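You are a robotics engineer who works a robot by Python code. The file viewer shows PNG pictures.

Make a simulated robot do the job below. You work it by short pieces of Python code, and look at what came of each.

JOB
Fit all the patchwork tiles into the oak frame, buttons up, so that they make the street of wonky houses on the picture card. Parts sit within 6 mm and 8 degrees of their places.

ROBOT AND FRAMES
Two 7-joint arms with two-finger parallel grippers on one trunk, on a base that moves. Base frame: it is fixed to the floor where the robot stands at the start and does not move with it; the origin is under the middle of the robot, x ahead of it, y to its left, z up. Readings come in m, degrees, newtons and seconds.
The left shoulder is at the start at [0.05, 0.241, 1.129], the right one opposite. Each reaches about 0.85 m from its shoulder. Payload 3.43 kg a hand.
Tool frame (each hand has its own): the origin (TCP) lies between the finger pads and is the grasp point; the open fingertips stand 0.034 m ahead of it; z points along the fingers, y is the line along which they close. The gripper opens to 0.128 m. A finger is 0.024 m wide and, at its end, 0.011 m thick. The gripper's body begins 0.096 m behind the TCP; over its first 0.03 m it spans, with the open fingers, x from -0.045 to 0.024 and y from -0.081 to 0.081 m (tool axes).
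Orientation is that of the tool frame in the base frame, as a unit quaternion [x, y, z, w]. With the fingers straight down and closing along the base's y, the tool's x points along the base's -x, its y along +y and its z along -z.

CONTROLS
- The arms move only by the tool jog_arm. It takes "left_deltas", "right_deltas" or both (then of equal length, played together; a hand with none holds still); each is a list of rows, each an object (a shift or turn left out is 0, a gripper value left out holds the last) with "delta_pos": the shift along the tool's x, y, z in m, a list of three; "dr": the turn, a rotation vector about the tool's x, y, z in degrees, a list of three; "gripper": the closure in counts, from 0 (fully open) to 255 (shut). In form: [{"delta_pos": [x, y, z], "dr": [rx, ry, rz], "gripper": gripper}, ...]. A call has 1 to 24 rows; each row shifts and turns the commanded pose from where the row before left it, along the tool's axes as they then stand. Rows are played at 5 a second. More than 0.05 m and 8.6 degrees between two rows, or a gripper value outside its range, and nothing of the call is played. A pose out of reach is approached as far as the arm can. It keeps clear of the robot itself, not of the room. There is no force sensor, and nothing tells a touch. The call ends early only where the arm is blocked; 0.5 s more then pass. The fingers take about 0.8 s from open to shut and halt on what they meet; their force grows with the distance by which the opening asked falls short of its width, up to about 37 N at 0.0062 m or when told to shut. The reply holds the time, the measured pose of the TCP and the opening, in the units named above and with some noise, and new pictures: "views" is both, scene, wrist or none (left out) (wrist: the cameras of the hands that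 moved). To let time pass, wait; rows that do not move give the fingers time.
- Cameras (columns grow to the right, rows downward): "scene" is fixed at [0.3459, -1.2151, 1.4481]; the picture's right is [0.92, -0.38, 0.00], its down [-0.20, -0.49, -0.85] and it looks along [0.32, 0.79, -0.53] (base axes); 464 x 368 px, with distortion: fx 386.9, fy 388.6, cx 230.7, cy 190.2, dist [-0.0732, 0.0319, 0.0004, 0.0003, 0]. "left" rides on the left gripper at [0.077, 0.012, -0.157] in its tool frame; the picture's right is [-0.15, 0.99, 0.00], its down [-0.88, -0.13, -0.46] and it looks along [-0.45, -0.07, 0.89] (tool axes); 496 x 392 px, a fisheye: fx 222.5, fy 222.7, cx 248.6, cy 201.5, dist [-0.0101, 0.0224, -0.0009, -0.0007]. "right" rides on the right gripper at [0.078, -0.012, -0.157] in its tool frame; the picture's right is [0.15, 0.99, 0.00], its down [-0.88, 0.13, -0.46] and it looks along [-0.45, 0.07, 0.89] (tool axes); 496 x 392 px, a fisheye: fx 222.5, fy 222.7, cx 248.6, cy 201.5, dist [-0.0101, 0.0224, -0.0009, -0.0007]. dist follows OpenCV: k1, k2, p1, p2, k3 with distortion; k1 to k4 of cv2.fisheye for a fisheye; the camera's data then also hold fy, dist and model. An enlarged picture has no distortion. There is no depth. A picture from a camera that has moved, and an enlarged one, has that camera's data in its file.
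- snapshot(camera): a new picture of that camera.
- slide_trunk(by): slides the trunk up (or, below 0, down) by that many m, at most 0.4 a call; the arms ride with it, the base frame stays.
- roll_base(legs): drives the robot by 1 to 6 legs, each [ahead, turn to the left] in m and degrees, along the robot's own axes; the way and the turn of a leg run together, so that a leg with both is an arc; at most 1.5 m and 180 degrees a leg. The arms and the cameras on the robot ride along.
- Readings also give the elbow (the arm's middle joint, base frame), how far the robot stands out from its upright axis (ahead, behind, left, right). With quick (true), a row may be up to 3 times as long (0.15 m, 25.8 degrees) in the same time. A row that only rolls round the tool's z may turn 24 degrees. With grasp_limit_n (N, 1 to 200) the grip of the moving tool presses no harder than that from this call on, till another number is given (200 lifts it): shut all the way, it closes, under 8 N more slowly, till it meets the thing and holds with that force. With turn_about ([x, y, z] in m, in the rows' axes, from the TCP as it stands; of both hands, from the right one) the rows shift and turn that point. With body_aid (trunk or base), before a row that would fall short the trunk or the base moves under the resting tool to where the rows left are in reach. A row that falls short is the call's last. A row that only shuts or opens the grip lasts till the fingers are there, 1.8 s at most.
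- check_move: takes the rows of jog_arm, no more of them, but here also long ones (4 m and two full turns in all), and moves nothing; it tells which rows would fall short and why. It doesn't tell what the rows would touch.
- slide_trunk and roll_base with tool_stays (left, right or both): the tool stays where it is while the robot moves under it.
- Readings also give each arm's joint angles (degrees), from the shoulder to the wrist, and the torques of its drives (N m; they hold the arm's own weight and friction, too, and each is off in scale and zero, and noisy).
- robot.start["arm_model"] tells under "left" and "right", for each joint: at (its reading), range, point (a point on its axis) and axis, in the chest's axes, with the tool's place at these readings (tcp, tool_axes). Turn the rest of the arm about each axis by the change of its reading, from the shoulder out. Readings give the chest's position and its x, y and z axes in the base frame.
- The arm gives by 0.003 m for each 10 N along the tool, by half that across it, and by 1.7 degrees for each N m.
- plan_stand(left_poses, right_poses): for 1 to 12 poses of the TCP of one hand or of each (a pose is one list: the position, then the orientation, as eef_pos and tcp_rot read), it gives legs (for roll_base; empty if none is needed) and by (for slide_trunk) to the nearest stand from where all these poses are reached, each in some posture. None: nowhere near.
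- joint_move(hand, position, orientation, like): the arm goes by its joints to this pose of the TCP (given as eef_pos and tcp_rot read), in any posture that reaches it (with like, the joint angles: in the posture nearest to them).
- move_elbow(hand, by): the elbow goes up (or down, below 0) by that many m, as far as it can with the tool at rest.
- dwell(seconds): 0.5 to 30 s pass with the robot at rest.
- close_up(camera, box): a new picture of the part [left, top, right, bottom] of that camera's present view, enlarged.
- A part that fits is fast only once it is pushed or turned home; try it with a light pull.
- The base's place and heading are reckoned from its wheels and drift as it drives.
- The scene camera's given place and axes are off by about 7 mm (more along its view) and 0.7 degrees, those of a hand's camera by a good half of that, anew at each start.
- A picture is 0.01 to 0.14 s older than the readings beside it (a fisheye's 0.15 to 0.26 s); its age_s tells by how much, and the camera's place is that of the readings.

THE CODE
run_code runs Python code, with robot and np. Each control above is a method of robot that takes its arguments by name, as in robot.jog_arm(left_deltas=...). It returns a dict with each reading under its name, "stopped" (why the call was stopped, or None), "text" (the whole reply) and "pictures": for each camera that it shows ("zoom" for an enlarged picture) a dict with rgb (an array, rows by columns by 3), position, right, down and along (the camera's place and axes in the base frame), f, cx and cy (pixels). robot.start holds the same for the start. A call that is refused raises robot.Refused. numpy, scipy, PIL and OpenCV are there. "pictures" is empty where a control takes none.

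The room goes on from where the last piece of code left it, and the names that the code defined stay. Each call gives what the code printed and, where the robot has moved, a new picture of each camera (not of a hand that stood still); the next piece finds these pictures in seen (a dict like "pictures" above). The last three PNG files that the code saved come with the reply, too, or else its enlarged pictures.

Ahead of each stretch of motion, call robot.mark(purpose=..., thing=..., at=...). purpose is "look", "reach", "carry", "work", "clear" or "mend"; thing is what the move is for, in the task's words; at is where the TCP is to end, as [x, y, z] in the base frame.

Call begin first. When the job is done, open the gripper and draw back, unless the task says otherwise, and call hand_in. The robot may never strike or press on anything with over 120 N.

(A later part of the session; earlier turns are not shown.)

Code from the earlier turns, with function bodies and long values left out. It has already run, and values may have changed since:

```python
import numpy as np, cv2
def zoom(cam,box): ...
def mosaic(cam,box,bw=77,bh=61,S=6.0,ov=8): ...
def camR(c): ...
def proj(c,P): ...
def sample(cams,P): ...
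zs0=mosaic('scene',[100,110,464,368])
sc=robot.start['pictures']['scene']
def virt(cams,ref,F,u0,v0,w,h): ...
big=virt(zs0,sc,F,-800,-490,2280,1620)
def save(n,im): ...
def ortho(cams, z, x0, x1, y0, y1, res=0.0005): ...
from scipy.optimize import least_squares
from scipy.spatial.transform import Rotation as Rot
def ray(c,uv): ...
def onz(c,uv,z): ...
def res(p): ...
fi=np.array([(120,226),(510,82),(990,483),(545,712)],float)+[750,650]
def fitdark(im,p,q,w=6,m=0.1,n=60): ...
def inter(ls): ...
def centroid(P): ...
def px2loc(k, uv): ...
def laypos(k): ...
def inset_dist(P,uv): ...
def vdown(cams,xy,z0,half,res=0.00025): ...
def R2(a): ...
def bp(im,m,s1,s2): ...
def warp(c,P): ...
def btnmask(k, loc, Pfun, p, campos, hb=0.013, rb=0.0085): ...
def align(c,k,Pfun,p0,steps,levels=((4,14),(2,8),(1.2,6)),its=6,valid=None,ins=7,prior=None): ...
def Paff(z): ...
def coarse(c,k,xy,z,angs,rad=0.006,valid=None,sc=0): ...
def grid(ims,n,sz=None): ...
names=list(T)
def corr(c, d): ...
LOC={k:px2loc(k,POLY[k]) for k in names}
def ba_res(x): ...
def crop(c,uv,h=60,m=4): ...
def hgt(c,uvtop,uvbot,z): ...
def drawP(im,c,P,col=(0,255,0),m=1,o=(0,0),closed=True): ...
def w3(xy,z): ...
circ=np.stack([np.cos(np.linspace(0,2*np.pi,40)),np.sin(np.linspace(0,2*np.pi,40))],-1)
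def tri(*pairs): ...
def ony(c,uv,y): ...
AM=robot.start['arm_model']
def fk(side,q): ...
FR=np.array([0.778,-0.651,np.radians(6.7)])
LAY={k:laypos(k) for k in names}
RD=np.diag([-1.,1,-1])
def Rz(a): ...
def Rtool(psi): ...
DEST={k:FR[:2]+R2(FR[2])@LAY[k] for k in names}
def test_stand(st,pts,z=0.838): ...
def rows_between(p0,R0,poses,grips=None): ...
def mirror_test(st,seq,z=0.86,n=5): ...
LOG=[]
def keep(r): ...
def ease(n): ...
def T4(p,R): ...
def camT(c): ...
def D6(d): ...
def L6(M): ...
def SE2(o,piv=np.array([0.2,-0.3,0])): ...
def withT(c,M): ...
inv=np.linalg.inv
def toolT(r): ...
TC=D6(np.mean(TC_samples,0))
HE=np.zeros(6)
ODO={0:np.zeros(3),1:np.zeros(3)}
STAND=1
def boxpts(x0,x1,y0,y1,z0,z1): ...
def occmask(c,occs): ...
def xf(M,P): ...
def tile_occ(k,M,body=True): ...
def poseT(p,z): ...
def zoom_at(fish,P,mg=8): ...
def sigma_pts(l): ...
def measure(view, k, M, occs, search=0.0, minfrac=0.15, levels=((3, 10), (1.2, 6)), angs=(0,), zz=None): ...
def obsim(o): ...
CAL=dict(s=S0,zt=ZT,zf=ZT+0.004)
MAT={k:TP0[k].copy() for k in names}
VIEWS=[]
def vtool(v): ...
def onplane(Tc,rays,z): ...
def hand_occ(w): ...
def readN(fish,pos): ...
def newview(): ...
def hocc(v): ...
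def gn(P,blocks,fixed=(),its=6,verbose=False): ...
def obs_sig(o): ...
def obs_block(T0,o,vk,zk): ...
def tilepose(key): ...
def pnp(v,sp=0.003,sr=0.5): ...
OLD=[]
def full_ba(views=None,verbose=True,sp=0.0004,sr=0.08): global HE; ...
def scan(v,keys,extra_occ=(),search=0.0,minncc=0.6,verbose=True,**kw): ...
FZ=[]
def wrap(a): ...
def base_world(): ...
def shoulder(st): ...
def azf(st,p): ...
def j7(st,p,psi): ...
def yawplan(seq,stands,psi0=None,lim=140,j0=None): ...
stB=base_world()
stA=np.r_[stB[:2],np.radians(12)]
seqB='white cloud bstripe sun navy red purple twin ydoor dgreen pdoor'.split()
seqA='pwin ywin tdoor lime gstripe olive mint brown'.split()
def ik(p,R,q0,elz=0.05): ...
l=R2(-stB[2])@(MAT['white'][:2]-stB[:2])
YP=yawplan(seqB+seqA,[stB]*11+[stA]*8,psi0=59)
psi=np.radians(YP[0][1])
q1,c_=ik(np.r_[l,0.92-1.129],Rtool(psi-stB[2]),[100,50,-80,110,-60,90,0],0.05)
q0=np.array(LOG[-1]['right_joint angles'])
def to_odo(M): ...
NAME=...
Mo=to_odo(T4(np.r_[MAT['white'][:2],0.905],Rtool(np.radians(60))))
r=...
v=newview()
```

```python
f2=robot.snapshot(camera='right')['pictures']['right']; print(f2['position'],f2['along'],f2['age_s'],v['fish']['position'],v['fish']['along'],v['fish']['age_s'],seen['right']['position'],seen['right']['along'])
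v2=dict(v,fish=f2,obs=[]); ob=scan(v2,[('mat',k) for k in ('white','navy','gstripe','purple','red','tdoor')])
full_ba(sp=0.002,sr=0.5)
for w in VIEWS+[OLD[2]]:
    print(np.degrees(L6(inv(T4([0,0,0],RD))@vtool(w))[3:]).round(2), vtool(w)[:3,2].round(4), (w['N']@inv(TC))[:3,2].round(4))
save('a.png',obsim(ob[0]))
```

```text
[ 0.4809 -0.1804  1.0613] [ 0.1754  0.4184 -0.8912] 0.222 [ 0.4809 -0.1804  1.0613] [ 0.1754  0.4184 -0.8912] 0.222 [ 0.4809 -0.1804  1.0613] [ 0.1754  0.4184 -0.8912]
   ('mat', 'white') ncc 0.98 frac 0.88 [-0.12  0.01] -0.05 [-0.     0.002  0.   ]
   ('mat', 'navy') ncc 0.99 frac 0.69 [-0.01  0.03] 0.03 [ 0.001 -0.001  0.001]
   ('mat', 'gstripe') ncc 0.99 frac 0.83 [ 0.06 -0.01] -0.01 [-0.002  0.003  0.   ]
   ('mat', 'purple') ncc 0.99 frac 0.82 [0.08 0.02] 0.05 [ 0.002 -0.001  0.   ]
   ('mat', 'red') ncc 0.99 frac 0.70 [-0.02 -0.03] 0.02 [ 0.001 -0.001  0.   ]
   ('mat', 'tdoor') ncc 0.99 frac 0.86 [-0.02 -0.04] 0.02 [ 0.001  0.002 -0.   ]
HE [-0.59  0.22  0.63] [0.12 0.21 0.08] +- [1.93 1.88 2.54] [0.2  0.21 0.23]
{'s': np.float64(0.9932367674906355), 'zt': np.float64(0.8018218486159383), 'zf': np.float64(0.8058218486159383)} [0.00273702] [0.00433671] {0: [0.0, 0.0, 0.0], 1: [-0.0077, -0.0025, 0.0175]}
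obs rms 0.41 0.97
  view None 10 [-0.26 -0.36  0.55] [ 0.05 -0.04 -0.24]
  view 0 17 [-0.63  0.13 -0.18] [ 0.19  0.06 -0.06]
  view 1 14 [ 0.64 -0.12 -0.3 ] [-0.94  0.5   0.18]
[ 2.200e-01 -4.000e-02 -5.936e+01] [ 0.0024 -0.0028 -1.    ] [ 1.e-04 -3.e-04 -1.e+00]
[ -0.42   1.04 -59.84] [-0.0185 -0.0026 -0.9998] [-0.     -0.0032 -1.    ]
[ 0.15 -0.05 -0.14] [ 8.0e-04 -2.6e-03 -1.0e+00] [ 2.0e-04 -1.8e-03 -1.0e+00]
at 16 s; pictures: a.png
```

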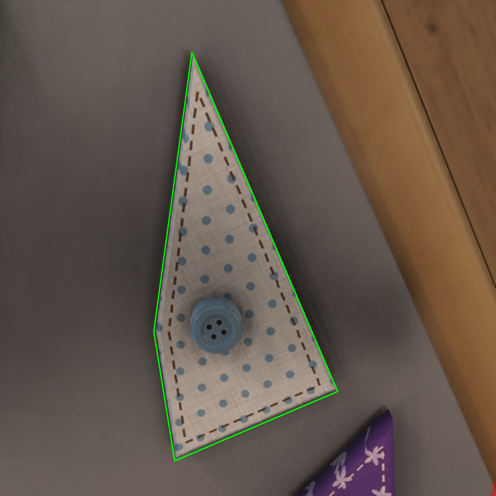

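```python
r=keep(robot.dwell(seconds=0.5)); print(r['time'],r['right_eef_pos'],r['right_tcp_rot'],r['right_joint angles'])
VIEWS.pop()
v=newview(); print(v['fish']['age_s']); ob=scan(v,[('mat',k) for k in ('white','navy','gstripe')],search=0.006); pnp(v,0.005,1)
ob=scan(v,[('mat',k) for k in names if k not in('mint','ywin')]); full_ba(); TCV=TC@D6(HE)
save('a.png',obsim(ob[0]))
```

```text
16.5 [0.5132, -0.107, 0.9057] [-0.492, 0.87, -0.001, -0.001] [102.3, 43.0, -99.7, 130.4, -83.8, 83.2, -94.3]
0.232
   ('mat', 'white') ncc 0.98 frac 0.88 [1.5 0.9] -0.09 [0.002 0.002 0.001]
   ('mat', 'navy') ncc 0.99 frac 0.69 [-0.96  1.47] -0.01 [-0.    -0.001  0.001]
   ('mat', 'gstripe') ncc 0.99 frac 0.82 [1.49 0.69] -0.05 [-0.004  0.003 -0.   ]
   ('mat', 'white') ncc 0.98 frac 0.88 [0.   0.01] -0.07 [-0.001  0.001  0.   ]
   ('mat', 'bstripe') ncc 0.99 frac 0.50 [ 0.41 -0.13] 0.04 [ 0.004  0.001 -0.001]
   ('mat', 'sun') ncc 0.98 frac 0.83 [-0.32  0.35] 0.01 [ 0.003  0.001 -0.002]
   ('mat', 'navy') ncc 0.99 frac 0.69 [-0.02  0.09] 0.02 [ 0.002 -0.    -0.   ]
   ('mat', 'red') ncc 0.99 frac 0.72 [0.12 0.35] 0.06 [-0.001  0.001  0.   ]
   ('mat', 'purple') ncc 0.99 frac 0.82 [-0.38  0.03] 0.04 [-0.003 -0.003  0.001]
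   ('mat', 'pdoor') ncc 0.98 frac 0.83 [0.41 0.93] 0.03 [ 0.002 -0.     0.003]
   ('mat', 'ydoor') ncc 0.99 frac 0.69 [ 0.01 -0.98] 0.03 [-0.007  0.001  0.001]
   ('mat', 'tdoor') ncc 0.99 frac 0.86 [0.08 0.1 ] -0.06 [ 0.003  0.001 -0.001]
   ('mat', 'gstripe') ncc 0.99 frac 0.82 [0.06 0.02] -0.05 [-0.002  0.003  0.001]
   ('mat', 'brown') ncc 0.99 frac 0.80 [ 0.19 -0.25] -0.02 [ 0.001  0.001 -0.002]
   ('mat', 'olive') ncc 0.99 frac 0.77 [0.05 0.08] -0.01 [-0.     0.001  0.003]
HE [-0.85 -0.2   0.66] [0.15 0.07 0.09] +- [1.61 1.57 2.39] [0.05 0.06 0.1 ]
{'s': np.float64(0.9961273934151122), 'zt': np.float64(0.8006473772306963), 'zf': np.float64(0.8046473772306963)} [0.00232864] [0.00185393] {0: [0.0, 0.0, 0.0], 1: [-0.0068, -0.0025, 0.0157]}
obs rms 0.4 0.88
  view None 10 [-0.01 -0.03  0.19] [-0.08 -0.04 -0.07]
  view 0 17 [-0.42  0.31 -0.46] [0.05 0.05 0.01]
  view 1 12 [ 0.43 -0.31  0.28] [0.02 0.   0.06]
at 17 s; pictures: scene, a.png
```

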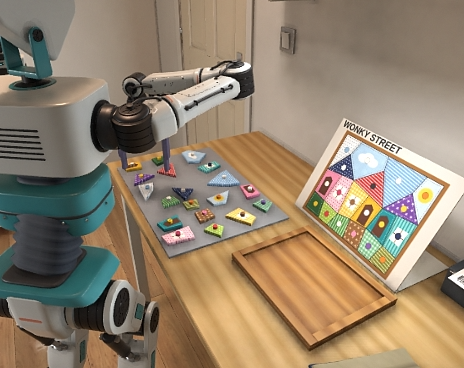

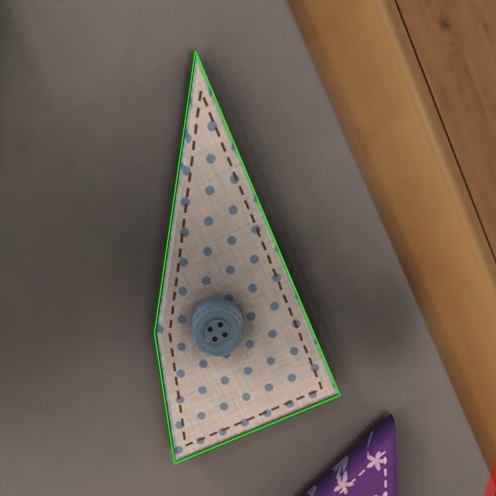

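```python
def camray(z,uv): 
    q=np.array([(uv[0]-z['cx'])/z['f'],(uv[1]-z['cy'])/z['f'],1]); return q/np.linalg.norm(q)
fr_=np.array([camray(FZ[i],(np.array(u)+0.5)/1.5-0.5) for i,u in ((0,(320,268)),(0,(241,515)),(1,(419,292)),(1,(421,553)))])
fp=np.array([[0.012,0.0645],[-0.012,0.0645],[0.012,-0.0645],[-0.012,-0.0645]])
EXTRA=[(lambda he:((onplane(TC@D6(he),fr_,0.034)-fp)/0.0005).ravel(),('he',))]
full_ba(); TCV=TC@D6(HE); print(TCV[:3,3], (onplane(TCV,fr_,0.034)*1e3).round(1))
print(vtool(v).round(4), MAT['white'])
```

```text
HE [ 2.09 -1.23  3.12] [0.15 0.08 0.07] +- [0.33 0.28 0.74] [0.05 0.06 0.09]
{'s': np.float64(0.9957419954858396), 'zt': np.float64(0.7981444156972319), 'zf': np.float64(0.8021444156972319)} [0.00096764] [0.00182764] {0: [0.0, 0.0, 0.0], 1: [-0.0045, -0.0009, 0.0156]}
obs rms 0.4 0.89
  view None 10 [-0.04 -0.13  0.19] [-0.07 -0.04 -0.06]
  view 0 17 [-0.44  0.36 -0.46] [0.05 0.05 0.02]
  view 1 12 [ 0.44 -0.35  0.22] [ 0.02 -0.    0.06]
[ 0.07798053 -0.00988404 -0.15365615] [[ 11.7  64.6]
 [-11.9  64.5]
 [ 11.8 -64.7]
 [-11.7 -64.6]]
[[-5.022e-01 -8.647e-01 -1.000e-03  5.058e-01]
 [-8.647e-01  5.022e-01 -3.200e-03 -1.036e-01]
 [ 3.300e-03 -7.000e-04 -1.000e+00  9.055e-01]
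 [ 0.000e+00  0.000e+00  0.000e+00  1.000e+00]] [ 0.50325011 -0.10123829  1.61629755]
at 17 s; pictures: none, as the robot has not moved
```

```python
def cnt(w): return int(round(255*(1-w/0.128)))
OPEN=cnt(0.032); GZ=0.034+0.0025
def tool_now():
    # tool pose in world from the readings
    f=robot.snapshot(camera='right')['pictures']['right']; N=readN(f,LOG[-1]['right_eef_pos'])
    return SE2(ODO[STAND])@N@inv(TC)
def play(M0,Ms,grips=None,check=True,**kw):
    rows=rows_between(M0[:3,3],M0[:3,:3],[(M[:3,3],M[:3,:3]) for M in Ms],grips)
    assert max(np.linalg.norm(r['delta_pos']) for r in rows)<0.0499 and max(np.linalg.norm(r['dr']) for r in rows)<8.59
    for i in range(0,len(rows),24):
        if check:
            t=robot.check_move(right_deltas=rows[i:i+24])['text']
            if 'every row is in reach' not in t: raise Exception(t)
        r=keep(robot.jog_arm(right_deltas=rows[i:i+24],**kw))
        if r['stopped']: print('STOPPED',r['stopped'],r['text']); raise Exception('stopped')
    return r
def lerpT(A,B,t,tz=None):
    R=A[:3,:3]@Rot.from_rotvec(Rot.from_matrix(A[:3,:3].T@B[:3,:3]).as_rotvec()*t).as_matrix(); p=A[:3,3]+(B[:3,3]-A[:3,3])*t
    if tz is not None: p[2]=A[2,3]+(B[2,3]-A[2,3])*tz
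    return T4(p,R)
def odo_at(M): return [float(a) for a in to_odo(M)[:3,3].round(4)]
def brief():
    r=LOG[-1]; print('t',r['time'],'tcp',r['right_eef_pos'],'w',r['right_width'],'q',r['right_joint angles'],'elbow',r['right_elbow'],'chest z',r['chest position'][2])
def scene_zoom(P,h=39):
    c=withT(sc,OLD[0]['T']); uv=proj(c,P)[0]; z=zoom('scene',[max(0,uv[0]-h),max(0,uv[1]-h*0.8),min(464,uv[0]+h),min(368,uv[1]+h*0.8)]); return withT(z,OLD[0]['T'])
k='white'; M0=vtool(v); G=T4(np.r_[MAT[k][:2],CAL['zt']+GZ],Rtool(np.radians(60)))
robot.mark(purpose='reach',thing=NAME[k],at=odo_at(G))
tz=[0.1,0.3,0.52,0.7,0.83,0.92,0.975,1.0]
r=play(M0,[lerpT(M0,G,min(1,t*1.5),t) for t in tz],[OPEN]*8); brief()
print((tool_now()-G)[:3,3])
c=scene_zoom(np.r_[MAT[k][:2],CAL['zt']+0.01]); im=cv2.resize(c['rgb'],None,fx=2,fy=2,interpolation=cv2.INTER_CUBIC); save('a.png',im)
f=withT(robot.snapshot(camera='right')['pictures']['right'],TCV); z=zoom_at(f,np.array([[0,0,0.03]]),42); save('b.png',cv2.resize(z['rgb'],None,fx=2,fy=2,interpolation=cv2.INTER_CUBIC))
```

```text
t 18.4 tcp [0.5108, -0.1051, 0.8327] w 0.0316 q [93.2, 41.0, -106.0, 129.0, -97.1, 77.7, -92.7] elbow [0.743, -0.2822, 1.1373] chest z 1.1256
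[-9.57325466e-07  1.09976275e-04 -1.94441570e-03]
at 18 s; pictures: scene, right, a.png, b.png
```

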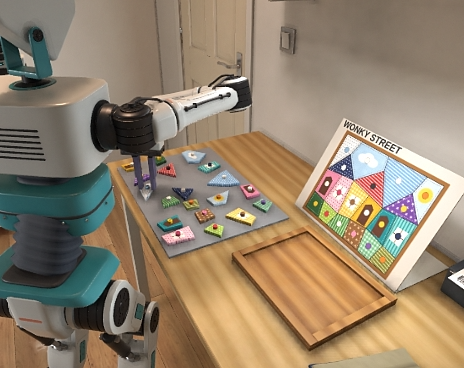

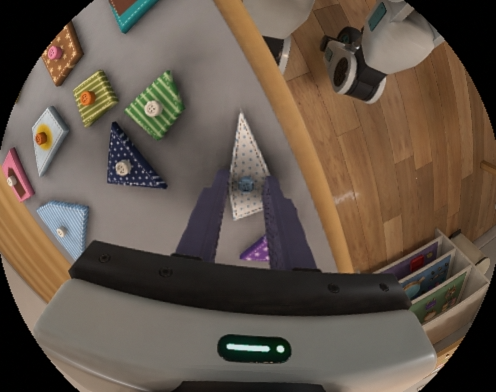

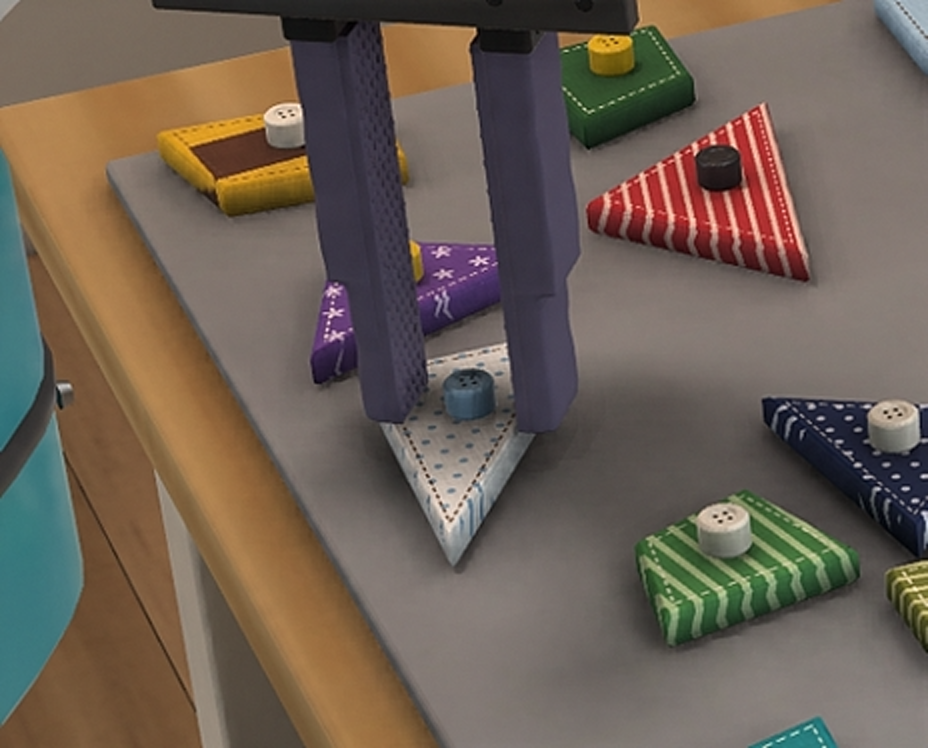

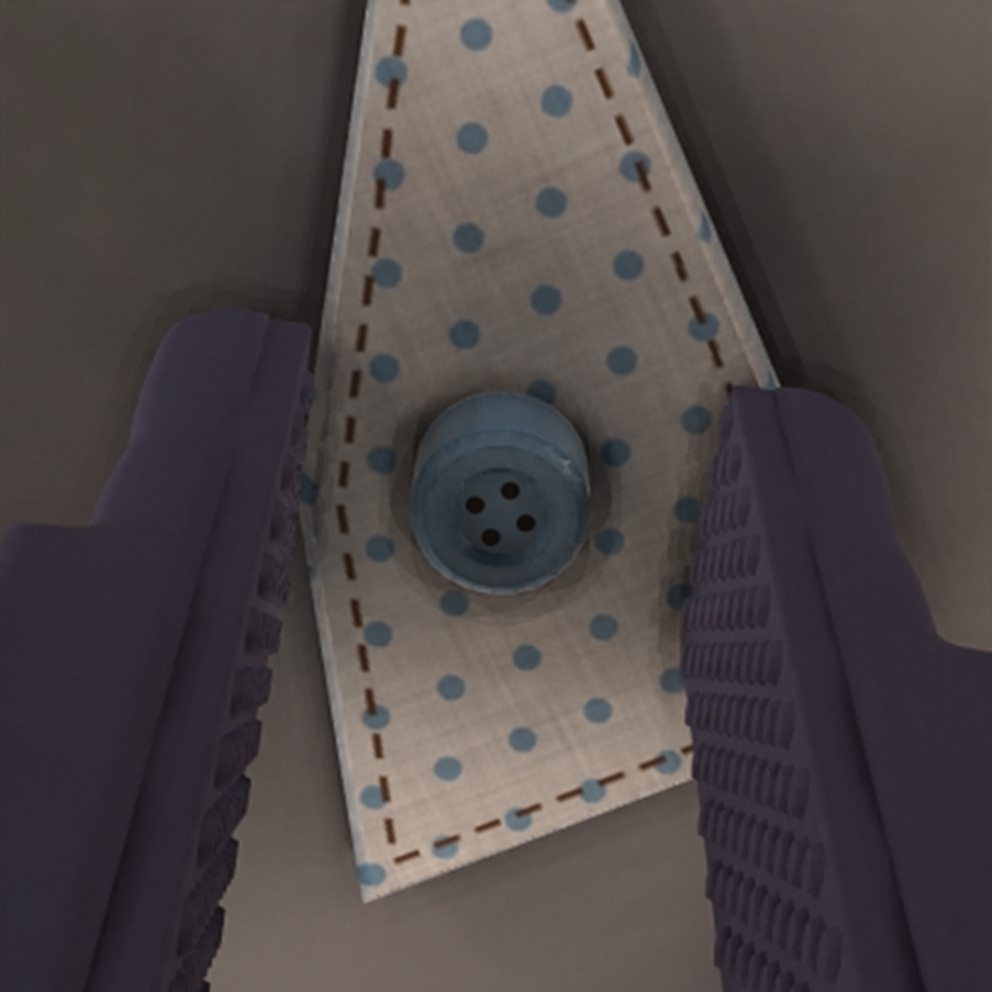

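```python
v=newview(); ob=scan(v,[('mat',k) for k in ('white','navy','gstripe','olive','sun','brown')]); pnp(v)
Mt=vtool(v); print(Mt[:3,3], tool_now()[:3,3], 'tips above tile',Mt[2,3]-0.034-CAL['zt'])
c=scene_zoom(np.r_[MAT['white'][:2],CAL['zt']+0.01]); m=5
uv=np.round(proj(c,np.r_[MAT['white'][:2],CAL['zt']])[0]).astype(int); im=crop(c,uv,100,m); o=uv-100
for s_ in (1,-1):
    drawP(im,c,xf(Mt,boxpts(-0.012,0.012,s_*0.016,s_*0.027,0.034,0.034)[[0,2,6,4]]),m=m,o=o)
drawP(im,c,xf(poseT(MAT['white'],CAL['zt']),w3(LOC['white'],0)),(255,0,0),m=m,o=o)
drawP(im,c,w3(MAT['white'][:2]+circ*0.007,CAL['zt']+0.01),(0,0,255),m=m,o=o)
save('a.png',im); save('b.png',obsim(ob[0]))
```

```text
('mat', 'white') ncc 0.95 frac 0.68 [-1.73  0.36] -0.11 [-0.008  0.002  0.001]
   ('mat', 'navy') ncc 0.99 frac 0.80 [-1.54 -1.06] -0.02 [-0.01  -0.002  0.001]
   ('mat', 'gstripe') ncc 0.99 frac 0.81 [-0.58  0.99] -0.04 [-0.012  0.003 -0.   ]
   ('mat', 'olive') ncc 0.99 frac 0.73 [ 0.14 -1.58] 0.01 [-0.013  0.001  0.001]
   ('mat', 'sun') ncc 0.92 frac 0.80 [ 2.72 -0.39] -0.02 [-0.013  0.002  0.001]
   ('mat', 'brown') ncc 0.97 frac 0.77 [-1.86  0.55] 0.02 [-0.016  0.001  0.001]
[ 0.50318648 -0.10004161  0.83453828] [ 0.50324915 -0.10112831  0.8327    ] tips above tile 0.002393863627619841
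at 18 s; pictures: a.png, b.png
```

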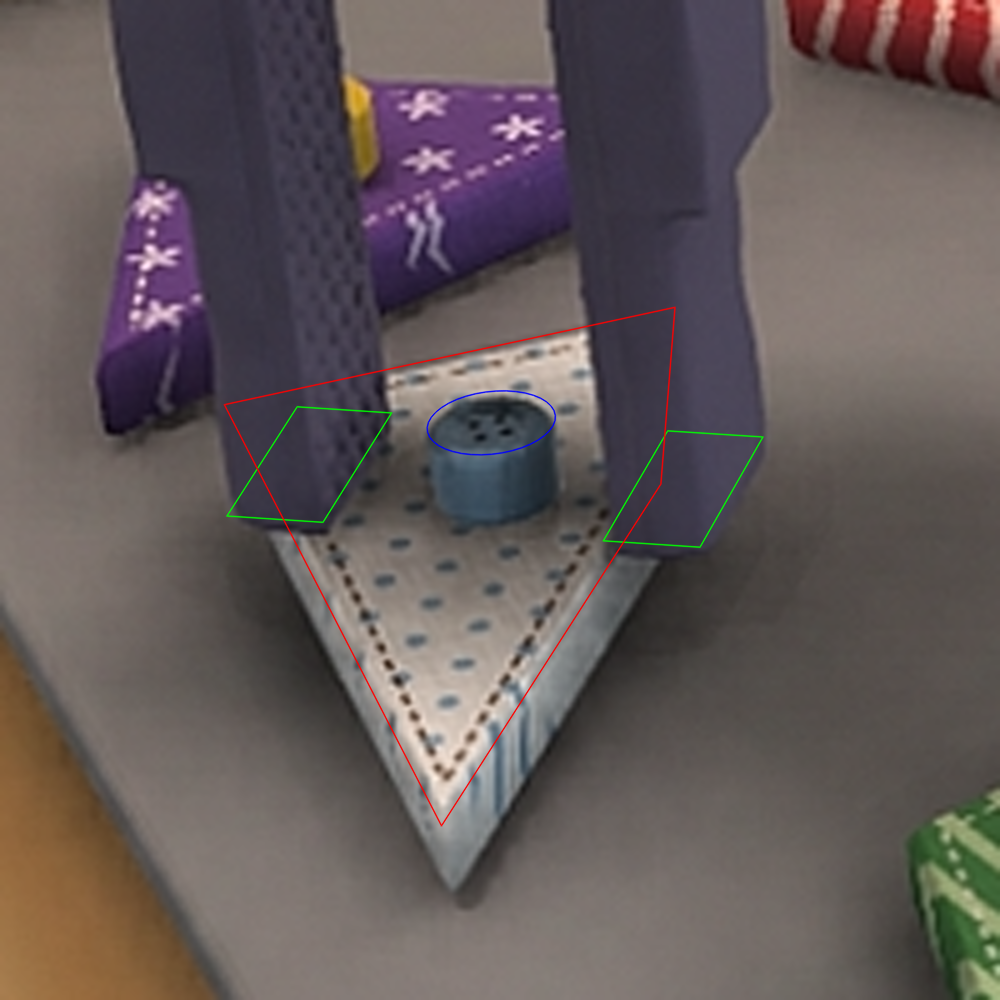

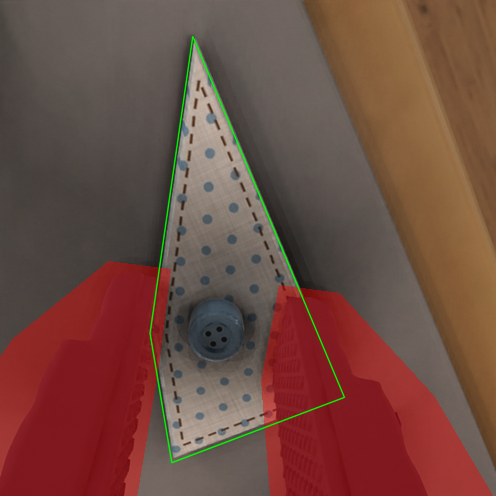

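```python
VIEWS.pop()
r=keep(robot.jog_arm(right_deltas=[{'gripper':255}],grasp_limit_n=20)); brief()
def hand_occ(w):
    o=[]
    for s in(1,-1):
        h=w/2
        o.append(np.vstack([boxpts(-0.013,0.013,s*(h-0.001),s*(h+0.0125),0.035,0.035),boxpts(-0.014,0.014,s*(h-0.001),s*(h+0.015),0.0,0.0)]))
        o.append(np.vstack([boxpts(-0.014,0.014,s*(h-0.001),s*(h+0.019),0.006,0.006),boxpts(-0.015,0.015,s*(h-0.001),s*(h+0.021),-0.096,-0.096)]))
    o.append(boxpts(-0.045,0.022,-0.085,0.085,-0.125,-0.096))
    return o
def P6(p,l): return xf(D6(p[:6]),w3(l*CAL['s'],0))
def inhand(v,k,Mg,prior=(0.005,0.005,0.001,0.02,0.02,0.1),levels=((3,10),(1.2,6),(1.0,5))):
    # Mg: guess of the tile pose in the tool frame; 6-DoF fit
    f=withT(v['fish'],TCV); z=zoom_at(f,xf(Mg,w3(LOC[k],0)),8); c=withT(z,inv(Mg)@TCV)
    om=occmask(c,[xf(inv(Mg),o) for o in hand_occ(v['w'])])
    def valid(W):
        uv,_=proj(c,W); return cv2.remap(om,uv[...,0].astype(np.float32),uv[...,1].astype(np.float32),cv2.INTER_NEAREST,borderValue=1)==0
    p,ncc,sd,fr=align(c,k,P6,np.zeros(6),[1e-4,1e-4,1e-4,3e-3,3e-3,3e-3],levels=levels,valid=valid,prior=prior,its=8)
    M=Mg@D6(p); o=dict(z=z,om=om,outline=proj(c,P6(p,LOC[k]))[0])
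    tl=np.degrees([M[0,2],M[1,2]])
    print('in hand',k,'ncc %.2f frac %.2f'%(ncc,fr),'pos',(M[:3,3]*1e3).round(2),'tilt',tl.round(2),'moved',(p[:3]*1e3).round(2),np.degrees(p[3:]).round(2),'sd',(sd[:3]*1e3).round(2),np.degrees(sd[3:]).round(2))
    return M,o
k='white'
v=newview(); Hg=inv(vtool(v))@poseT(MAT[k],CAL['zt'])
ob=scan(v,[('mat',a) for a in ('navy','gstripe','olive','sun','brown','purple','tdoor')]); pnp(v); print(vtool(v)[:3,3],tool_now()[:3,3])
Hg=inv(vtool(v))@poseT(MAT[k],CAL['zt']); HELD,o=inhand(v,k,Hg)
save('a.png',cv2.resize(obsim(o),None,fx=2,fy=2))
```

```text
t 20.0 tcp [0.5108, -0.1051, 0.8329] w 0.0129 q [93.3, 41.0, -106.0, 129.0, -97.0, 77.7, -92.7] elbow [0.743, -0.2822, 1.1373] chest z 1.1256
   ('mat', 'navy') ncc 0.99 frac 0.80 [-0.59 -0.87] 0.03 [-0.004 -0.002  0.001]
   ('mat', 'gstripe') ncc 0.99 frac 0.81 [-0.73  0.42] -0.0 [-0.006  0.003 -0.   ]
   ('mat', 'olive') ncc 0.99 frac 0.73 [ 0.48 -0.56] 0.05 [-0.006  0.001  0.001]
   ('mat', 'sun') ncc 0.92 frac 0.80 [1.14 0.29] 0.02 [-0.006  0.001  0.   ]
   ('mat', 'brown') ncc 0.97 frac 0.77 [-0.61 -0.27] 0.06 [-0.008  0.001  0.   ]
[ 0.50312298 -0.10024701  0.83366832] [ 0.50324915 -0.10112831  0.8329    ]
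in hand white ncc 0.96 frac 0.41 pos [ 1.04 -0.37 34.97] tilt [-0.08 -0.85] moved [0.01 0.3  0.55] [ 0.72 -0.53  0.03] sd [0.02 0.01 0.08] [0.19 0.12 0.01]
at 20 s; pictures: scene, right, a.png
```

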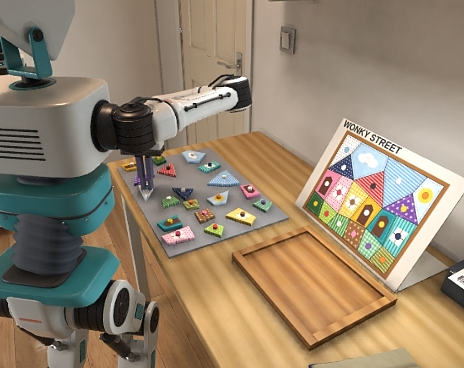

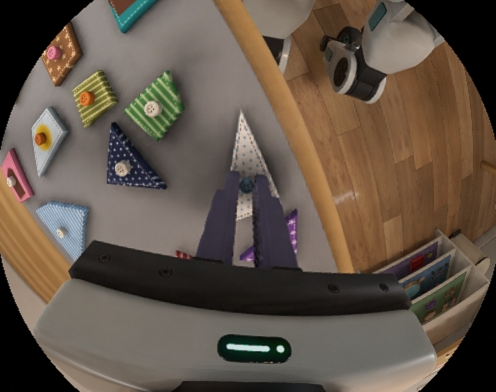

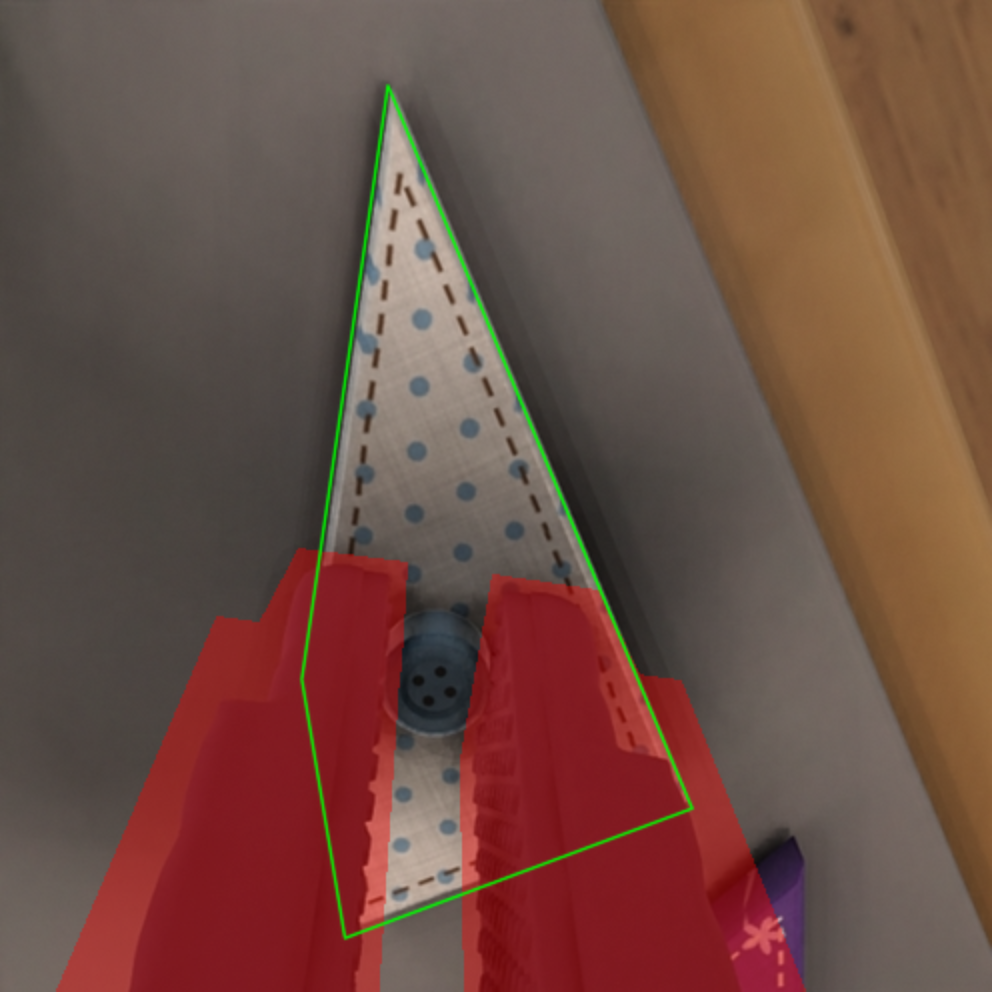

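```python
def yaw_of(M):
    R=M[:3,:3]@RD.T; return np.degrees(np.arctan2(R[1,0]-R[0,1],R[0,0]+R[1,1]))
def prof(n,up,dn):
    w=np.ones(n)
    for i,a in enumerate(up): w[i]=min(w[i],a)
    for i,a in enumerate(dn): w[n-1-i]=min(w[n-1-i],a)
    return np.cumsum(w)/w.sum()
def travel(M0,G,dpsi,zc,mode,rmin=0.30):
    # arc about the shoulder; mode 'carry' ends at a hover, 'reach' ends going straight down
    sh=shoulder(base_world()); a=M0[:2,3]-sh; b=G[:2,3]-sh
    ra,rb=np.linalg.norm(a),np.linalg.norm(b); aa,ab=np.arctan2(a[1],a[0]),np.arctan2(b[1],b[0])
    u=np.linspace(0,1,200); line=a+(b-a)*u[:,None]
    arc=(ra+(rb-ra)*u)[:,None]*np.stack([np.cos(aa+(ab-aa)*u),np.sin(aa+(ab-aa)*u)],-1)
    for mix in np.linspace(0,1,11):
        path=line*(1-mix)+arc*mix
        if np.linalg.norm(path,axis=1).min()>=min(rmin,ra-0.002,rb-0.002): break
    s=np.r_[0,np.cumsum(np.linalg.norm(np.diff(path,axis=0),axis=1))]
    R0=M0[:3,:3]; Rend=Rz(-np.radians(dpsi))@G[:3,:3]; dR=Rot.from_matrix(R0.T@Rend).as_rotvec(); assert np.linalg.norm(dR)<0.1,np.degrees(dR)
    z0,z1=M0[2,3],G[2,3]
    for n in range(8,40):
        for soft in (1,0):
            if not soft and n<24: continue
            if mode=='carry':
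                h=prof(n,[0,0.1,0.45,0.8],[0.12,0.4,0.75] if soft else [0.25,0.65]); y=prof(n,[0,0.2,0.7] if soft else [0,0.5],[0.25,0.7] if soft else [0.6])
                z=np.full(n,zc); z[:3]=z0+(zc-z0)*np.array([0.35,0.75,0.95]); z[-4:]=z1+(zc-z1)*np.array([0.85,0.55,0.2,0])
            else:
                h=prof(n,[0,0.12,0.5,0.85],[0,0,0.05,0.3,0.7] if soft else [0,0,0.06,0.45,0.9]); y=prof(n,[0,0.3,0.8] if soft else [0,0.7],[0,0,0.3,0.7] if soft else [0,0.3,0.9])
                z=np.full(n,zc); z[:2]=z0+(zc-z0)*np.array([0.45,0.85]); z[-4:]=z1+(zc-z1)*np.array([0.9,0.55,0.17,0])
            Ms=[T4([*(sh+[np.interp(hh*s[-1],s,path[:,0]),np.interp(hh*s[-1],s,path[:,1])]),zz],Rz(np.radians(dpsi*yy))@R0@Rot.from_rotvec(dR*yy).as_matrix()) for hh,yy,zz in zip(h,y,z)]
            D=[L6(inv(A)@B) for A,B in zip([M0]+Ms[:-1],Ms)]
            if max(np.linalg.norm(d[:3]) for d in D)<0.0495 and max(np.degrees(np.linalg.norm(d[3:])) for d in D)<8.55: return Ms
bigc=withT(big,OLD[0]['T']); ZR=CAL['zt']+0.0015
P=onz(bigc,fi,ZR); print(P.round(4),np.linalg.norm(P-np.roll(P,-1,0),axis=1))
d=(P[1]-P[0]+P[2]-P[3]); e=(P[0]-P[3]+P[1]-P[2])
FR=np.r_[P.mean(0)[:2],(0.21*np.arctan2(d[1],d[0])+0.28*(np.arctan2(e[1],e[0])-np.pi/2))/0.49]; print(FR[:2],np.degrees(FR[2]))
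def nominal(k): return np.r_[FR[:2]+R2(FR[2])@LAY[k]*CAL['s'],FR[2]]
DEST={a:nominal(a)[:2] for a in names}
def level_grip(Hm):
    # tool pose over a tile pose, with the tool upright: in-hand offset as x,y,z,yaw only
    M=T4([0,0,0],RD)@Hm; return T4([0,0,0],RD)@T4(M[:3,3],Rz(np.arctan2(M[1,0]-M[0,1],M[0,0]+M[1,1])))
def tool_for(p,z,Hm): return poseT(p,z)@inv(level_grip(Hm))
PSI=60.
M0=vtool(v); G=tool_for(nominal(k),CAL['zf']+0.024,HELD); dpsi=np.degrees(wrap(np.radians(yaw_of(G)-yaw_of(M0)))); print(dpsi,G[:3,3])
Ms=travel(M0,G,dpsi,0.875,'carry'); print(len(Ms)); print(np.array([M[:3,3] for M in Ms]).round(3))
robot.mark(purpose='carry',thing=NAME[k],at=odo_at(tool_for(nominal(k),CAL['zf'],HELD)))
play(M0,Ms); brief(); keep(robot.dwell(seconds=0.5)); brief(); print((tool_now()-G)[:3,3])
```

```text
[[ 0.6579 -0.5223  0.7996]
 [ 0.8648 -0.4989  0.7996]
 [ 0.8973 -0.7775  0.7996]
 [ 0.6893 -0.801   0.7996]] [0.20820483 0.28048145 0.2093176  0.28052336]
[ 0.77734759 -0.64990887] 6.503698545153141
-86.13038438241267 [ 0.83554595 -0.52637829  0.86111363]
17
[[ 0.503 -0.1    0.848]
 [ 0.508 -0.101  0.865]
 [ 0.528 -0.107  0.873]
 [ 0.562 -0.119  0.875]
 [ 0.604 -0.139  0.875]
 [ 0.643 -0.164  0.875]
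 [ 0.679 -0.192  0.875]
 [ 0.712 -0.224  0.875]
 [ 0.742 -0.259  0.875]
 [ 0.768 -0.297  0.875]
 [ 0.79  -0.337  0.875]
 [ 0.808 -0.379  0.875]
 [ 0.822 -0.423  0.875]
 [ 0.831 -0.468  0.873]
 [ 0.835 -0.502  0.869]
 [ 0.835 -0.521  0.864]
 [ 0.836 -0.526  0.861]]
t 23.9 tcp [0.836, -0.5369, 0.8638] w 0.013 q [102.4, 130.5, -97.8, 103.6, -97.4, 93.5, -121.6] elbow [0.5706, -0.6779, 1.0836] chest z 1.1247
t 24.4 tcp [0.8359, -0.5373, 0.8638] w 0.013 q [102.4, 130.6, -97.8, 103.5, -97.3, 93.6, -121.7] elbow [0.5706, -0.6779, 1.0836] chest z 1.1247
[-0.00048502 -0.00181887  0.00268637]
at 24 s; pictures: scene, right
```

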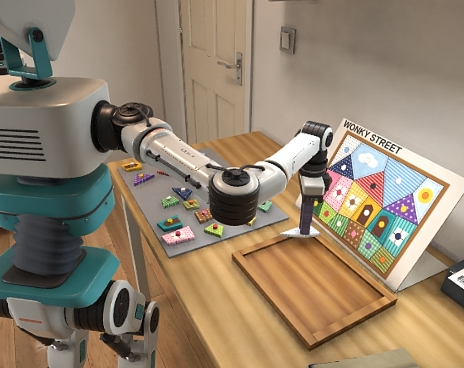

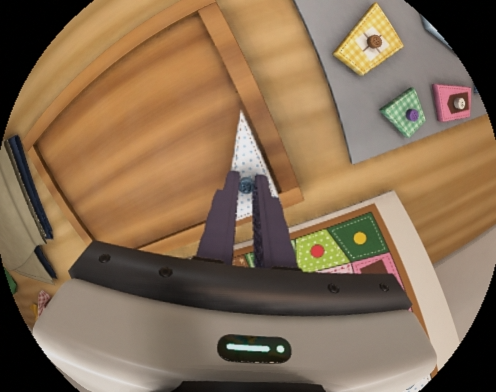

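```python
v=newview(); ob=scan(v,[('mat',a) for a in ('ywin','mint','pdoor')],search=0.005); pnp(v)
ob=scan(v,[('mat',a) for a in ('ywin','mint','pdoor','sun')]); full_ba(); TCV=TC@D6(HE)
HELD,o=inhand(v,k,HELD)
zf1=mosaic('right',[20,0,320,270],bw=82,bh=82,ov=6); v['zs']=zf1; print(len(zf1))
def frame_ortho(cams,z,res=0.00025,m=0.035,fr=None):
    fr=FR if fr is None else fr
    xs=np.arange(0.105+m,-0.105-m,-res); ys=np.arange(0.14+m,-0.14-m,-res); Y,X=np.meshgrid(ys,xs)
    return sample(cams,w3(np.stack([X,Y],-1)@R2(fr[2]).T+fr[:2],z)),xs,ys
ZR=CAL['zt']+0.0015
im,xs,ys=frame_ortho([withT(z,v['T']) for z in zf1],ZR); save('a.png',im)
im2,_,_=frame_ortho([withT(z,OLD[0]['T']) for z in zs0],ZR); save('b.png',im2)
```

```text
('mat', 'ywin') ncc 0.97 frac 0.88 [-0.54 -0.99] 0.0 [ 0.006  0.002 -0.   ]
   ('mat', 'mint') ncc 0.98 frac 0.77 [-1.5   0.37] 0.03 [ 0.003  0.002 -0.   ]
   ('mat', 'pdoor') ncc 0.96 frac 0.81 [-0.74  1.29] -0.04 [0.002 0.002 0.   ]
   ('mat', 'ywin') ncc 0.97 frac 0.88 [0.01 0.01] -0.08 [ 0.001  0.002 -0.   ]
   ('mat', 'mint') ncc 0.98 frac 0.77 [-0.03 -0.01] -0.06 [-0.002  0.002  0.   ]
   ('mat', 'pdoor') ncc 0.96 frac 0.81 [0.01 0.06] -0.12 [-0.002  0.002  0.   ]
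HE [ 1.96 -1.33  2.78] [ 0.14  0.1  -0.02] +- [0.25 0.26 0.65] [0.04 0.04 0.06]
{'s': np.float64(0.9963785820467898), 'zt': np.float64(0.7982138757539752), 'zf': np.float64(0.8022138757539752)} [0.00082309] [0.00114277] {0: [0.0, 0.0, 0.0], 1: [-0.0049, 0.0002, 0.0149]}
obs rms 0.42 0.89
  view None 10 [-0.05 -0.13  0.13] [-0.09 -0.03 -0.04]
  view 0 17 [-0.5   0.06 -0.56] [ 0.04  0.06 -0.01]
  view 1 12 [ 0.82 -0.58  0.25] [0.01 0.02 0.04]
  view 2 5 [-0.34  0.3  -0.57] [ 0.05 -0.   -0.02]
  view 3 3 [ 0.23 -0.01  0.7 ] [ 0.01 -0.03  0.03]
in hand white ncc 0.98 frac 0.41 pos [ 1.14 -0.48 34.82] tilt [ 0.1  -0.73] moved [-0.14 -0.04  0.15] [-0.2  -0.09  0.  ] sd [0.02 0.01 0.06] [0.14 0.09 0.01]
16
at 24 s; pictures: a.png, b.png
```

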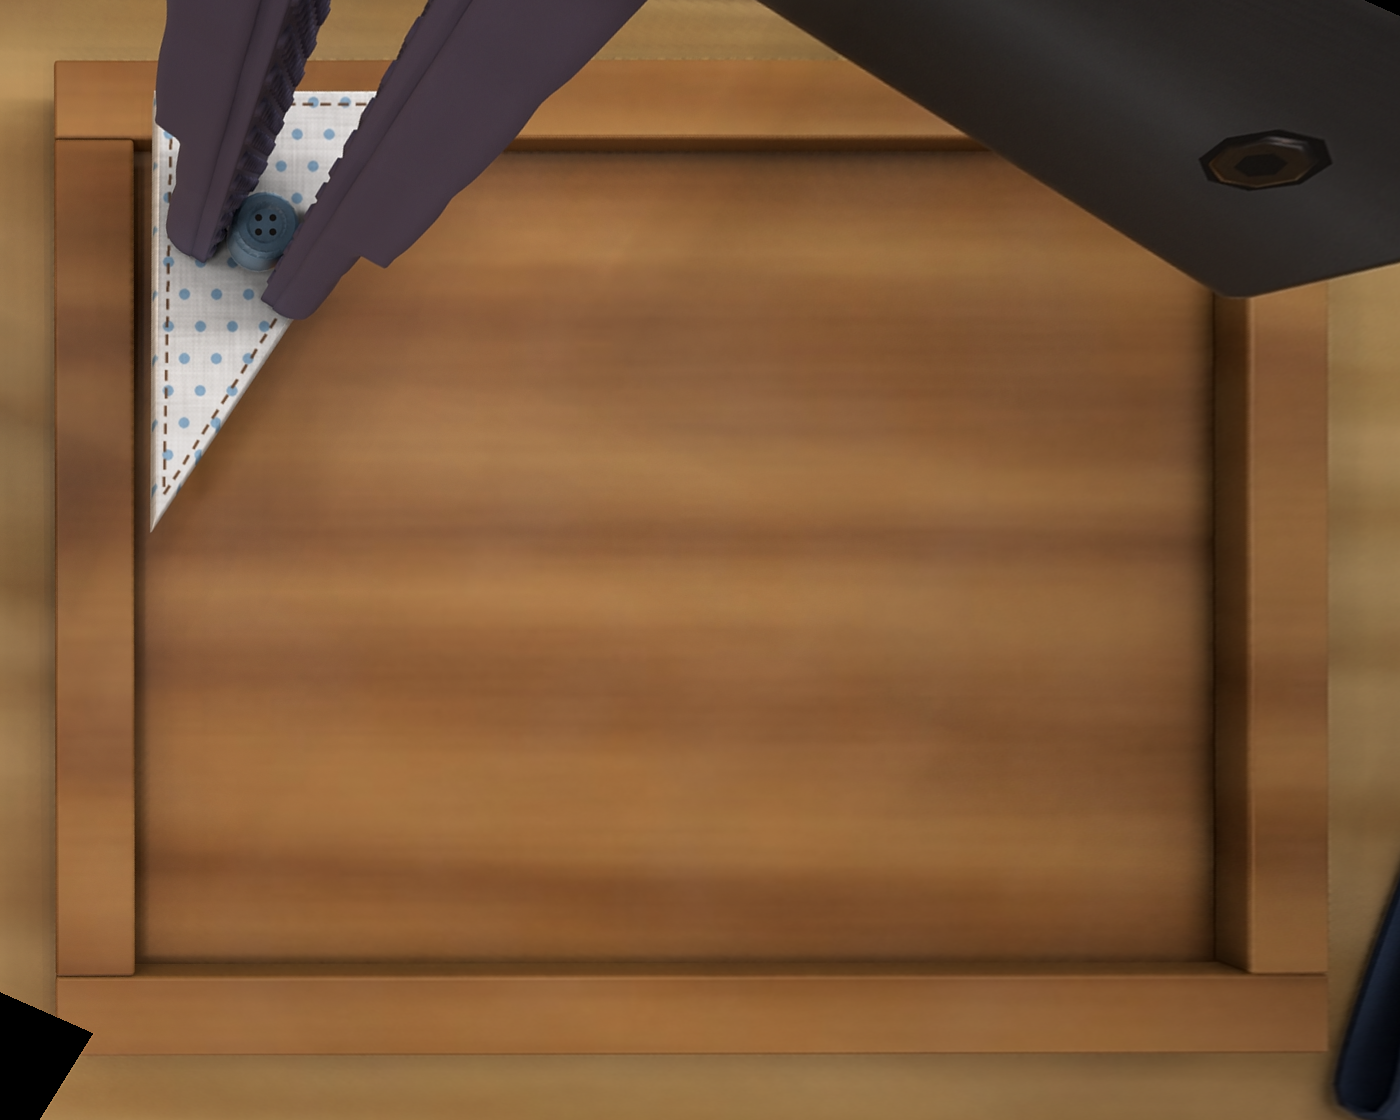

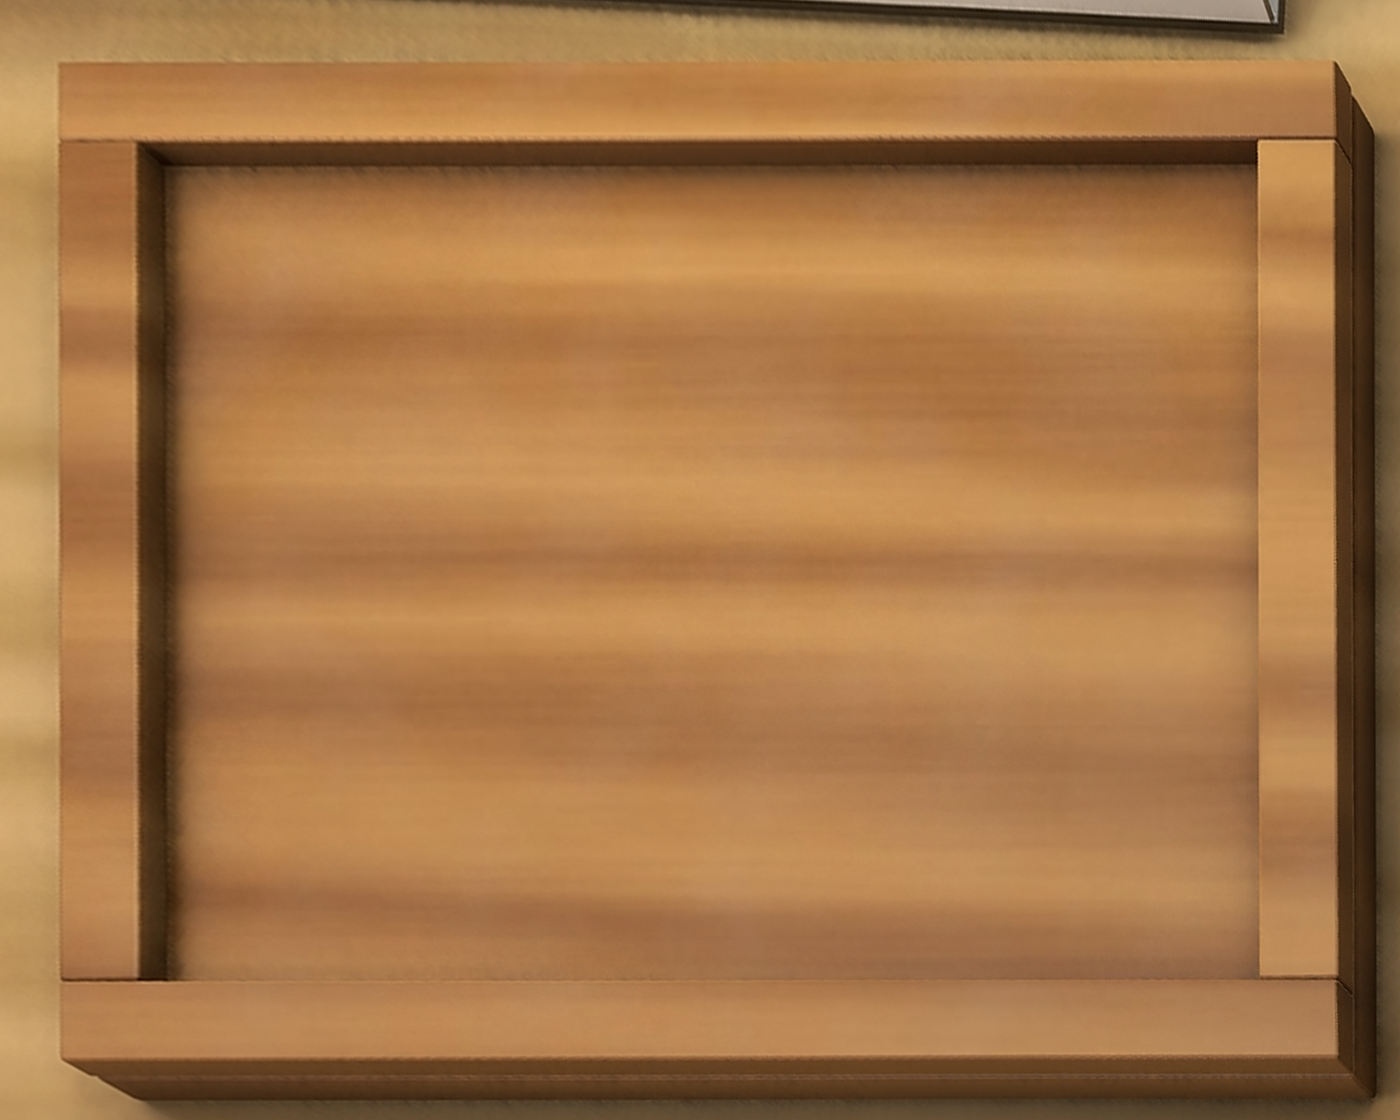

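```python
import matplotlib; matplotlib.use('Agg')
```

```text
Traceback (most recent call last):
  File "code34", line 2, in <module>
    import matplotlib; matplotlib.use('Agg')
    ^^^^^^^^^^^^^^^^^
ModuleNotFoundError: No module named 'matplotlib'
at 24 s; pictures: none, as the robot has not moved
```

```python
def cr(im,u,v,h=40,m=5): return cv2.resize(im[v-h:v+h,u-h:u+h],None,fx=m,fy=m,interpolation=cv2.INTER_CUBIC)
cs=[(130,140),(130,975),(1250,975),(1255,140)]
save('a.png',grid([cr(im,*c) for c in cs[:3]]+[cr(im,600,140)]+[cr(im2,*c) for c in cs],4))
g=im.astype(float).mean(2)
np.set_printoptions(linewidth=250,suppress=True)
print('L',g[600:700,125:155].mean(0).round()); print('R',g[600:700,1205:1262].mean(0).round()); print('T',g[128:160,600:700].mean(1).round()); print('B',g[950:985,600:700].mean(1).round())
print('Lo',g[600:700,48:66].mean(0).round());print('seam',g[130:148,80:110].mean(1).round(),g[966:984,80:110].mean(1).round())
print(R2(-FR[2])@(v['T'][:2,3]-FR[:2]),v['T'][2,3]-ZR)
```

```text
L [110. 110. 110. 110. 110. 110. 104.  98.  85.  52.  42.  46.  48.  51.  54.  56.  58.  61.  64.  68.  74.  78.  81.  83.  84.  85.  86.  87.  88.  88.]
R [49. 46. 43. 40. 38. 37. 36. 31. 24. 20. 23. 28. 31. 31. 31. 31. 32. 32. 33. 33. 34. 34. 35. 35. 35. 36. 36. 37. 38. 38. 38. 38. 39. 39. 39. 40. 41. 41. 42. 42. 45. 51. 58. 64. 69. 75. 83. 90. 91. 89. 86. 85. 86. 86. 87. 87. 87.]
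T [120. 120. 121. 122. 124. 124. 112.  97.  96.  79.  66.  54.  48.  48.  47.  46.  46.  45.  43.  42.  41.  39.  37.  38.  40.  45.  51.  55.  57.  59.  60.  62.]
B [ 84.  83.  82.  80.  78.  75.  72.  69.  67.  65.  62.  59.  56.  60.  61.  62.  63.  64.  64.  64.  65.  66.  67.  68.  71.  80.  89. 101. 107. 104.  96.  93.  95.  96.  97.]
Lo [ 89.  87.  86.  85.  84.  84.  82.  68.  78.  87. 106. 107. 105. 105. 105. 104. 104. 104.]
seam [119. 120. 120. 119. 116. 108.  94.  80.  49.  45.  80.  89.  93.  93.  92.  92.  91.  90.] [ 92.  92.  91.  90.  90.  90.  90.  89.  78.  62.  44.  72.  90. 103. 108.  98.  99.  99.]
[-0.00091262  0.14835271] 0.2174262077134269
at 24 s; pictures: a.png
```

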